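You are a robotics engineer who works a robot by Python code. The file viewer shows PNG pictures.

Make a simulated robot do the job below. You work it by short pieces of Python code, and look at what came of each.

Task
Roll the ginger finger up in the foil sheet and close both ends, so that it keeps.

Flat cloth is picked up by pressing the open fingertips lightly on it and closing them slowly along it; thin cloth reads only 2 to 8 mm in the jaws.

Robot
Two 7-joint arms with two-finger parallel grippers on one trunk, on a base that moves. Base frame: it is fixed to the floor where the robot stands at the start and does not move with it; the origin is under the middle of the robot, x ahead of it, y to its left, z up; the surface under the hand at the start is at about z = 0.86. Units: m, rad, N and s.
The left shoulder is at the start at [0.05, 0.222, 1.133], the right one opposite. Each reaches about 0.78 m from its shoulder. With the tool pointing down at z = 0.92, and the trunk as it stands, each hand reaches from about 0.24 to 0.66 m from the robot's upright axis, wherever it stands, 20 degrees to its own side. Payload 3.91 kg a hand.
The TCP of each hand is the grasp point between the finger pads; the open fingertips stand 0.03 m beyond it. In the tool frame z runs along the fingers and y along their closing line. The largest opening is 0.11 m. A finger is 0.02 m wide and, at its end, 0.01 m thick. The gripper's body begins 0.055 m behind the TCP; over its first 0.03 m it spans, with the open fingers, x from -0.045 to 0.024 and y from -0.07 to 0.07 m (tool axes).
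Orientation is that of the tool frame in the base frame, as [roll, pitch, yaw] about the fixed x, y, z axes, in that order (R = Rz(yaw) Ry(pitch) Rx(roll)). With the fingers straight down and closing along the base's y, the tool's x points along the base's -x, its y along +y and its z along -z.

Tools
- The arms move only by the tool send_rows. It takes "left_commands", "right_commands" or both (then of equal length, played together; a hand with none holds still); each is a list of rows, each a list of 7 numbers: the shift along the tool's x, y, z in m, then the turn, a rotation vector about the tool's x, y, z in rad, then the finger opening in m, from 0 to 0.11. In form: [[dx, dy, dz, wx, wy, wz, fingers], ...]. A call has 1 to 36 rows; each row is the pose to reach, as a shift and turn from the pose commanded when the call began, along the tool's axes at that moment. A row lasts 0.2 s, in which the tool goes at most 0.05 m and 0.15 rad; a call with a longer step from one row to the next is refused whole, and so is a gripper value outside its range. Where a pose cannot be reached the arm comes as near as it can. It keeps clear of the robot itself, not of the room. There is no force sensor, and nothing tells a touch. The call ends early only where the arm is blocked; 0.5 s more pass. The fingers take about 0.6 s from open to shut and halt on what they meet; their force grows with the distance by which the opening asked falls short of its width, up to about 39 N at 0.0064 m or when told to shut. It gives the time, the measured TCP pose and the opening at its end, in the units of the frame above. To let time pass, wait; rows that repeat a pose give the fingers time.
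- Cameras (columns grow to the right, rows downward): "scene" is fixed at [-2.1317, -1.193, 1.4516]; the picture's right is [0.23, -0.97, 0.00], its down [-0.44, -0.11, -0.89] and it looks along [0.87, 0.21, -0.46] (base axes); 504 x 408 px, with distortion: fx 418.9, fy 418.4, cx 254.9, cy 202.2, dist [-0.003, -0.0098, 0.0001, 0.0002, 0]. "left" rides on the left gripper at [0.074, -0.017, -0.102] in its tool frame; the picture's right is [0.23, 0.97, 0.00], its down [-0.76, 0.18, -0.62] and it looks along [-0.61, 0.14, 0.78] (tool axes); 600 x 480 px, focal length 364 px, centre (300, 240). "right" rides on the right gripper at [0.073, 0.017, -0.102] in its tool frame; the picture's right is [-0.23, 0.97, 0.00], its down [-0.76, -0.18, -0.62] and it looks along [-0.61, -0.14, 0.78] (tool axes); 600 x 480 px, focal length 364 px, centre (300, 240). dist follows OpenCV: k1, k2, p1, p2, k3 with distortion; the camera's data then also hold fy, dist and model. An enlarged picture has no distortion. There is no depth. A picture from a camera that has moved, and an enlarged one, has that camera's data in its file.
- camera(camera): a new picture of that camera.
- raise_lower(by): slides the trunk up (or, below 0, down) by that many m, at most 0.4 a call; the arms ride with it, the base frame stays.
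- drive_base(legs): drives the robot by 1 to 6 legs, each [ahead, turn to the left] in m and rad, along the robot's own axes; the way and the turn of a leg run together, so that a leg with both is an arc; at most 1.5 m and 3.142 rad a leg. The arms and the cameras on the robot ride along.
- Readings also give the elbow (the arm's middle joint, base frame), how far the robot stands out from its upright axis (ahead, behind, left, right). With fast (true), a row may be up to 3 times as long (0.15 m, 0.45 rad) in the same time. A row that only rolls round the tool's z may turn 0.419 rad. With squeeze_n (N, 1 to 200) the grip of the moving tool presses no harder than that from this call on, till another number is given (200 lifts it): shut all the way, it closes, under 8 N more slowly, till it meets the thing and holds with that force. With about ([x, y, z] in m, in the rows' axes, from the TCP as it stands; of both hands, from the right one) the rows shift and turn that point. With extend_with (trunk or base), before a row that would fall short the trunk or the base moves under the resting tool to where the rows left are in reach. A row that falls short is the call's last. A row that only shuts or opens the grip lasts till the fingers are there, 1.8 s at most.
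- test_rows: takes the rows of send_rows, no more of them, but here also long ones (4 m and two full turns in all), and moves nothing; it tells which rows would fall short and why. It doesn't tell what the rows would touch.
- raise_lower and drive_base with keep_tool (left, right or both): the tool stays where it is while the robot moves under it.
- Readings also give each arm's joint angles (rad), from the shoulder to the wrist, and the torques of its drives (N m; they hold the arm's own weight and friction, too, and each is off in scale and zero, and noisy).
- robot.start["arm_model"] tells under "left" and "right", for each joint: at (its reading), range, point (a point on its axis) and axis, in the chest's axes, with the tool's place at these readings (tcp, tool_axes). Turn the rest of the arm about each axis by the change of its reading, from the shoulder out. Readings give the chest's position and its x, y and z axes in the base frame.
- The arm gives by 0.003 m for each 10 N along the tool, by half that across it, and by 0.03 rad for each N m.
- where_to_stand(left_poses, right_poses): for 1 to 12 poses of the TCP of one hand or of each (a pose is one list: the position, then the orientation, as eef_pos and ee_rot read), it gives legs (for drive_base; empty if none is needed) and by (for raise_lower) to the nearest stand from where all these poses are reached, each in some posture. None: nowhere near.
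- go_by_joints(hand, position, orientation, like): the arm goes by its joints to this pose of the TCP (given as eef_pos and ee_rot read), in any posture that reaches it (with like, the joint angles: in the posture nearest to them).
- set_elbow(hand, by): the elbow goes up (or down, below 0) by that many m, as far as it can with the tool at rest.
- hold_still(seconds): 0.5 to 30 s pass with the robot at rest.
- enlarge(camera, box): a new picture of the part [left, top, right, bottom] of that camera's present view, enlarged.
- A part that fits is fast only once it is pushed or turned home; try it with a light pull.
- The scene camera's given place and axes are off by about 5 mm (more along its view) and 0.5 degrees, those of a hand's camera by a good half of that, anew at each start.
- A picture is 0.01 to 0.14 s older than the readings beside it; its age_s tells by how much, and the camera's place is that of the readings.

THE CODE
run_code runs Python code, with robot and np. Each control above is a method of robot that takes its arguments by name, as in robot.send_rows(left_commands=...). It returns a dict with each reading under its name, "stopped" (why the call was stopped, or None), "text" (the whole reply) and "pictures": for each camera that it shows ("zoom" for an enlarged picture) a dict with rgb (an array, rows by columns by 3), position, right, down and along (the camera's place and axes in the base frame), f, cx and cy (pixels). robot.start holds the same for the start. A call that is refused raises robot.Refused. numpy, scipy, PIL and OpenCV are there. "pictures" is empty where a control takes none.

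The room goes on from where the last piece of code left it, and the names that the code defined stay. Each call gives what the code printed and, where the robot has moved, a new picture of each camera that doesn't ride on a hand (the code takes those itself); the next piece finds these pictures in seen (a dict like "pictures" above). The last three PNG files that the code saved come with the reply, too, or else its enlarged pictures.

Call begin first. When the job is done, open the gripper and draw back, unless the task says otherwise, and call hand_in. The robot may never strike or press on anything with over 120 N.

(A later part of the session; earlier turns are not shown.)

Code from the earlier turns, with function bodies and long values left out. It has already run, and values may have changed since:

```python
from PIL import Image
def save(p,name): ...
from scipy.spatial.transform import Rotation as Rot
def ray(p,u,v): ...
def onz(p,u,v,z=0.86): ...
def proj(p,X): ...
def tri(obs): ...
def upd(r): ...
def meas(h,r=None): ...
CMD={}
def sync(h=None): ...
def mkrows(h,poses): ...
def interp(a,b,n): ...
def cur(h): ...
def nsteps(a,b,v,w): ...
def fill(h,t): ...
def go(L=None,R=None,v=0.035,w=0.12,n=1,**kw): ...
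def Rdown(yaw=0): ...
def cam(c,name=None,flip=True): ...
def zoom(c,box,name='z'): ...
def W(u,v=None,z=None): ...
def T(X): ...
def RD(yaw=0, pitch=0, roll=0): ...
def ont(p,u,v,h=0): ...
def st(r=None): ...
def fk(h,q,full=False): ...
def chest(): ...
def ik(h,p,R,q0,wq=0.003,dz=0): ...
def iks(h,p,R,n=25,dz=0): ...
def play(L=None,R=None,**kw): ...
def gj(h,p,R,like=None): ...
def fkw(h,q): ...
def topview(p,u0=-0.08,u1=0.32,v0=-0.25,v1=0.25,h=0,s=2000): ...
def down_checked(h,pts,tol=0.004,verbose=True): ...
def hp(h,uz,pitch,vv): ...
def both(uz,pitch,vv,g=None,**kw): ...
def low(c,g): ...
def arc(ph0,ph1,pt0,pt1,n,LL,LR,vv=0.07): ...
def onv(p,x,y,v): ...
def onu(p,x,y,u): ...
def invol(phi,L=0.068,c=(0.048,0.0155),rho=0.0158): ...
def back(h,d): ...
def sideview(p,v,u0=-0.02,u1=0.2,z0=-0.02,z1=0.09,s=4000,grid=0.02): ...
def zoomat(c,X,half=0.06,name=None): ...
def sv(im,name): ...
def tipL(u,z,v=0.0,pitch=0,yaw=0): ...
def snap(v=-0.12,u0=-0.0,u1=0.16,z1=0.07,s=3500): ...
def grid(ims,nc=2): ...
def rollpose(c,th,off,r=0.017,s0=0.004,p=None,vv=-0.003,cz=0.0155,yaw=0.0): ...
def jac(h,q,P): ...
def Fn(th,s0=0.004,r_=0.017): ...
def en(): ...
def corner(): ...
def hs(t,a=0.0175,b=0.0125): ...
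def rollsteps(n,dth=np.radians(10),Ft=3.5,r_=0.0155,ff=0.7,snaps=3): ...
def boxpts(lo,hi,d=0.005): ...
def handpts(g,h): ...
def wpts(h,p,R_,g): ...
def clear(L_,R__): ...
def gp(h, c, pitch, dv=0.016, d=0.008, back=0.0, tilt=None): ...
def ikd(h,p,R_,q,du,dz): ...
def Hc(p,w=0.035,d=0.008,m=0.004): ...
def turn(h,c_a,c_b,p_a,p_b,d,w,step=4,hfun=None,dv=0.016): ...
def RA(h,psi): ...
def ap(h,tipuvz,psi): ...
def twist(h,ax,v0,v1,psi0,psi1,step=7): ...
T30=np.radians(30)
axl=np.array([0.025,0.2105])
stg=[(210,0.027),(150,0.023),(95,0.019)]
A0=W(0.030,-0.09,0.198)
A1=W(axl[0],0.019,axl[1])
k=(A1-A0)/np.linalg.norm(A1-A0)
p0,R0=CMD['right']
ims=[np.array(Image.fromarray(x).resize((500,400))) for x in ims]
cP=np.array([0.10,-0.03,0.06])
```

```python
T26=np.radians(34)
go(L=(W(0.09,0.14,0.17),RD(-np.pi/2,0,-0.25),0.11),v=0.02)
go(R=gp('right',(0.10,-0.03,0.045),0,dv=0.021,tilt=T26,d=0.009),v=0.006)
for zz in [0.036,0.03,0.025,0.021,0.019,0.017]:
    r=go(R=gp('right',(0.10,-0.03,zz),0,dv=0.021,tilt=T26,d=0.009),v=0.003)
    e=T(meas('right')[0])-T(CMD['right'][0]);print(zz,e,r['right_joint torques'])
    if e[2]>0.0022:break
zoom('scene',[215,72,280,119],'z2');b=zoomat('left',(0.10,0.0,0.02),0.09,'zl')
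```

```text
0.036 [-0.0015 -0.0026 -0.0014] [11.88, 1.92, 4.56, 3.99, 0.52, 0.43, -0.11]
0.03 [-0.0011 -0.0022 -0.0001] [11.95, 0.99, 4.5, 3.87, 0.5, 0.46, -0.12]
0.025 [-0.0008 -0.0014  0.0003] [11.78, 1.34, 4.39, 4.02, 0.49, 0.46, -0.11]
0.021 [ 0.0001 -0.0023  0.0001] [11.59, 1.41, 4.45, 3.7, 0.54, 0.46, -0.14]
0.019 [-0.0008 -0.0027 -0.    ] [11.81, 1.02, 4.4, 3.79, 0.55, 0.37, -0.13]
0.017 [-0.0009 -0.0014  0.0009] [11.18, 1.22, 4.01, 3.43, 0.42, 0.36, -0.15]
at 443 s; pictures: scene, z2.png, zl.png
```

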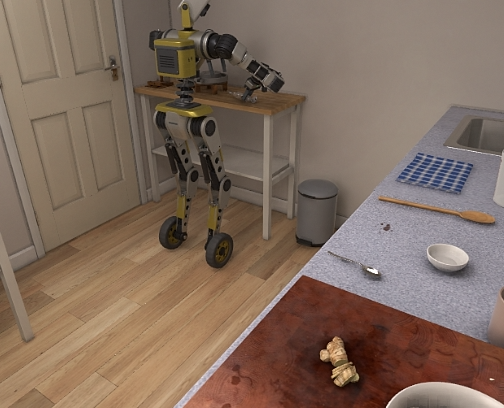

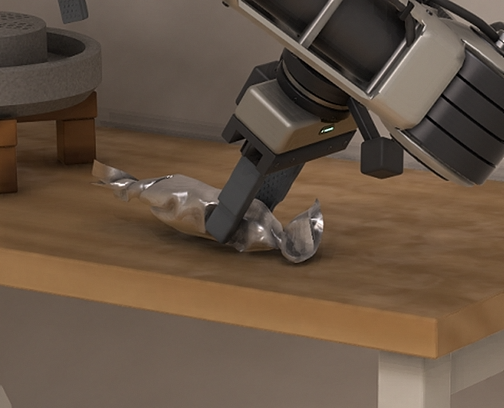

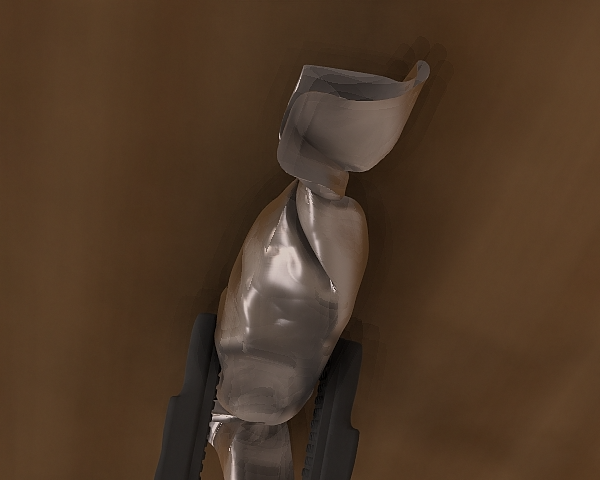

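```python
T22=np.radians(25)
go(R=gp('right',(0.10,-0.03,0.0175),0,dv=0.021,tilt=T22,d=0.009),w=0.03);st()
zoom('scene',[215,72,280,119],'z2')
go(R=(None,None,0.04),n=5);go(R=(None,None,0.075),n=6)
go(R=gp('right',(0.10,-0.03,0.0175),0,dv=0.021,tilt=T22,d=0.009,back=0.07),v=0.008)
go(R=(W(0.10,-0.13,0.15),RD(np.pi/2,0,0.1),0.11),v=0.02);st()
zoom('scene',[215,72,280,119],'z3');a=zoomat('right',(0.10,-0.03,0.02),0.12,'zr');b=zoomat('left',(0.10,-0.02,0.02),0.11,'zl')
```

```text
left [0.0887 0.1419 0.1684] w 0.1101 err [-0.0013  0.0019 -0.0016] rot [-0.002 -0.     0.002] q [ 1.33  0.78 -1.25  1.84  1.57 -1.54 -0.55]
right [ 0.1001 -0.0606  0.0358] w 0.0342 err [ 0.0001 -0.0007 -0.0007] rot [ 0.001  0.002 -0.001] q [ 0.84  0.53 -1.04  1.64  1.23 -1.36 -0.67]
stopped None t 444.4 chest [-0.3461 -0.0005  0.3516]
left [0.0886 0.1417 0.1682] w 0.1101 err [-0.0014  0.0017 -0.0018] rot [-0.002 -0.     0.002] q [ 1.3   0.78 -1.23  1.84  1.55 -1.55 -0.55]
right [ 0.1002 -0.1313  0.1496] w 0.1101 err [ 0.0002 -0.0013 -0.0004] rot [-0.001 -0.001 -0.004] q [ 1.15  0.61 -1.07  1.77  1.32 -1.78 -0.52]
stopped None t 451.0 chest [-0.346  -0.0013  0.3542]
at 451 s; pictures: scene, z3.png, zr.png, zl.png
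```

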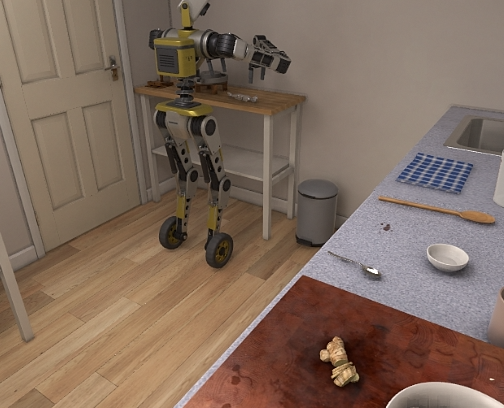

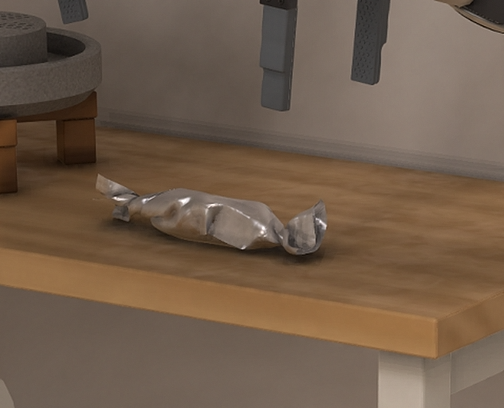

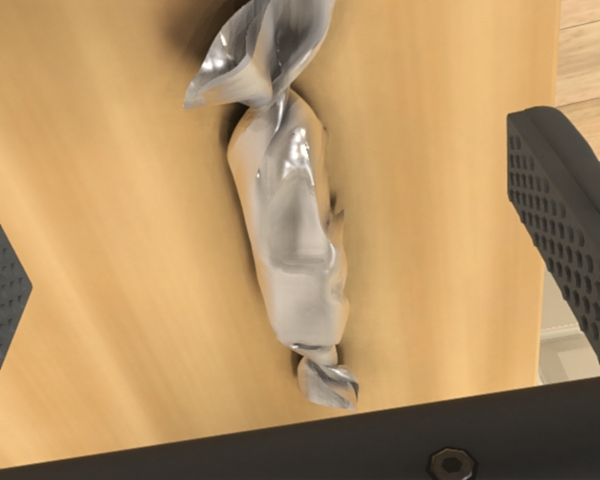

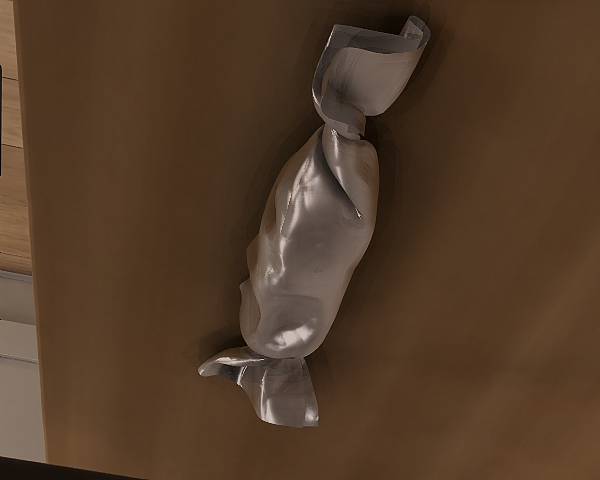

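```python
upd(robot.hold_still(seconds=8))
ims=[]
go(R=(W(0.12,-0.08,0.12),RD(np.pi/2,-0.6,0.1),0.11),v=0.02,w=0.1)
ims.append(zoomat('right',(0.10,-0.04,0.02),0.09)['rgb'])
go(R=(W(0.05,-0.10,0.12),RD(np.pi/2,0.0,0.1),0.11),v=0.02,w=0.1)
go(R=(W(0.05,-0.04,0.10),RD(0,0.3,0.0),0.11),v=0.02,w=0.12)
ims.append(zoomat('right',(0.10,-0.03,0.02),0.11)['rgb'])
go(R=(W(0.09,-0.16,0.13),RD(np.pi/2,0.0,0.4),0.11),v=0.02,w=0.12)
go(R=(W(0.115,-0.2,0.05),RD(np.pi/2,0.0,0.8),0.11),v=0.02,w=0.12)
ims.append(zoomat('right',(0.10,-0.11,0.02),0.05)['rgb'])
go(R=(W(0.08,-0.22,0.16),RD(np.pi/2,0.0,0.3),0.11),v=0.02,w=0.12)
go(L=(W(0.13,0.02,0.13),RD(-np.pi/2,-0.55,0.0),0.11),v=0.02,w=0.1)
ims.append(zoomat('left',(0.10,-0.02,0.02),0.10)['rgb'])
ims=[np.array(Image.fromarray(x).resize((600,480))) for x in ims]
sv(grid(ims,2),'s1');st()
```

```text
left [0.1301 0.0212 0.1309] w 0.1101 err [0.0001 0.0012 0.0009] rot [-0.     0.007  0.002] q [ 1.39 -0.05 -1.39  0.66  1.68 -1.96 -0.81]
right [ 0.0797 -0.2209  0.1604] w 0.1101 err [-0.0003 -0.0009  0.0004] rot [-0.002 -0.002  0.002] q [ 1.35  1.05 -1.33  1.88  1.68 -1.43 -0.76]
stopped None t 473.9 chest [-0.3466 -0.0016  0.3546]
at 474 s; pictures: scene, s1.png
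```

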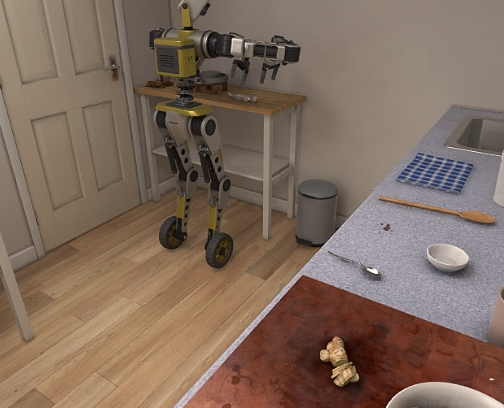

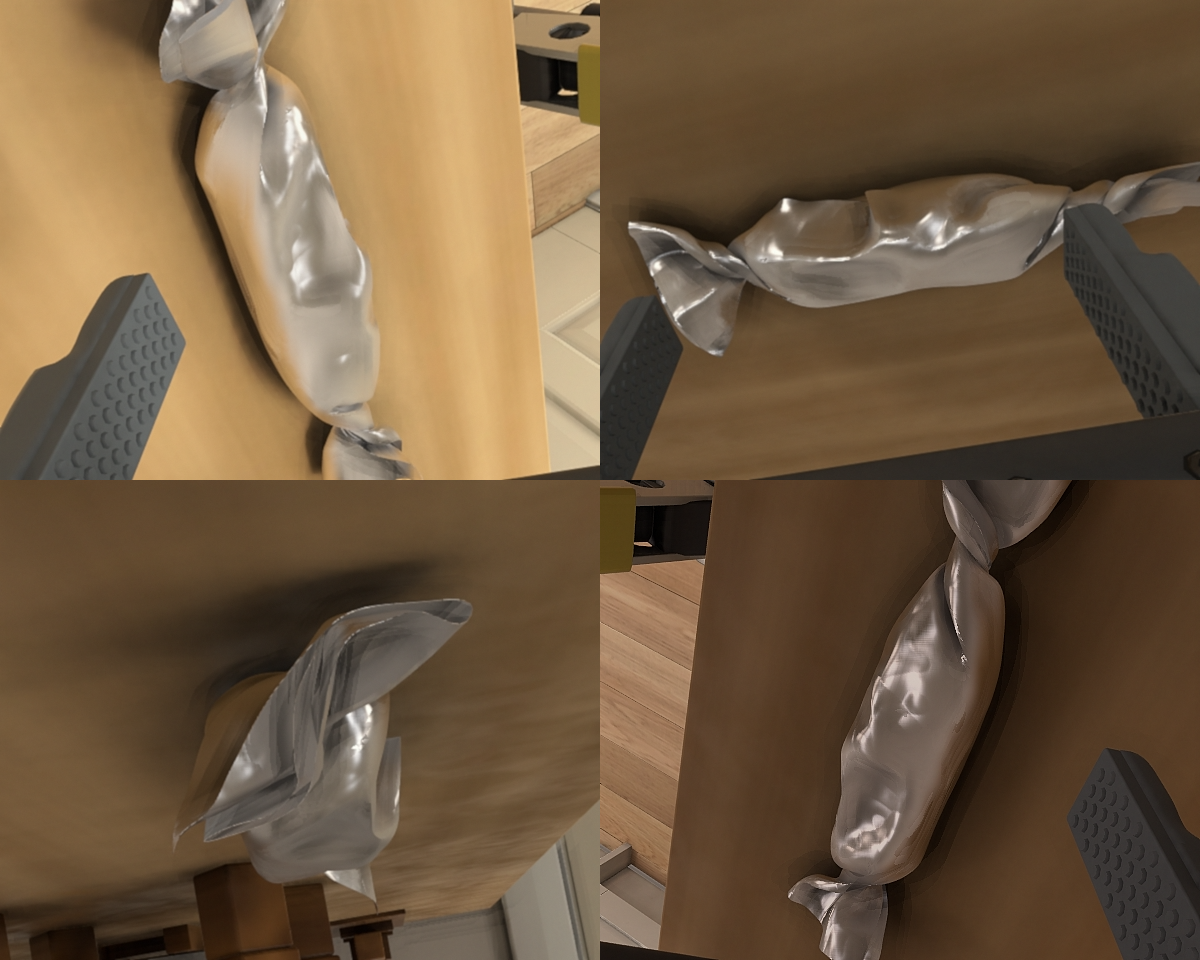

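```python
go(L=(W(0.03,0.16,0.22),RD(-np.pi/2),0.11),R=(W(0.03,-0.2,0.22),RD(np.pi/2),0.11),v=0.02,w=0.1)
r=upd(robot.drive_base(legs=[[-0.12,0]]));sync()
upd(robot.hold_still(seconds=5));st()
zoom('scene',[140,50,310,140],'z2');zoom('scene',[215,75,275,115],'z3')
```

```text
left [-0.0874  0.1594  0.2179] w 0.1101 err [-0.0002 -0.0001 -0.0002] rot [0. 0. 0.] q [ 1.6   0.81 -1.41  2.05  1.67 -1.72 -0.32]
right [-0.0876 -0.2029  0.2188] w 0.1101 err [-0.0001  0.0001 -0.0002] rot [0. 0. 0.] q [ 1.54  0.94 -1.34  2.08  1.66 -1.76 -0.42]
stopped None t 482.9 chest [-0.4636 -0.0027  0.3555]
at 483 s; pictures: scene, z2.png, z3.png
```

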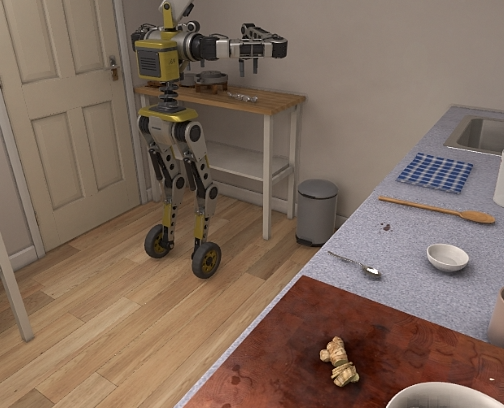

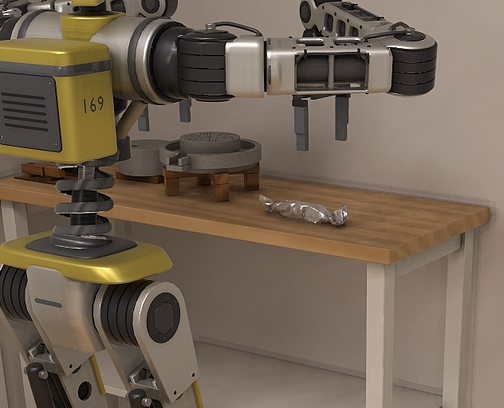

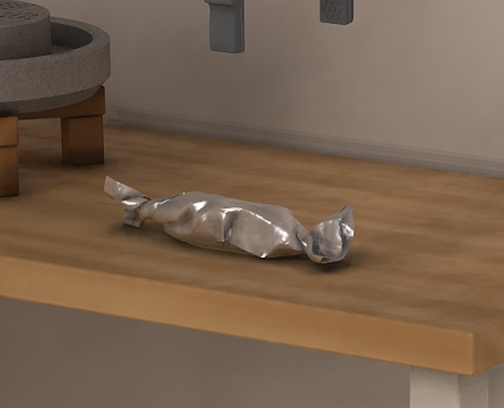

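Request:
hand_in()

```text
Handed in.
```

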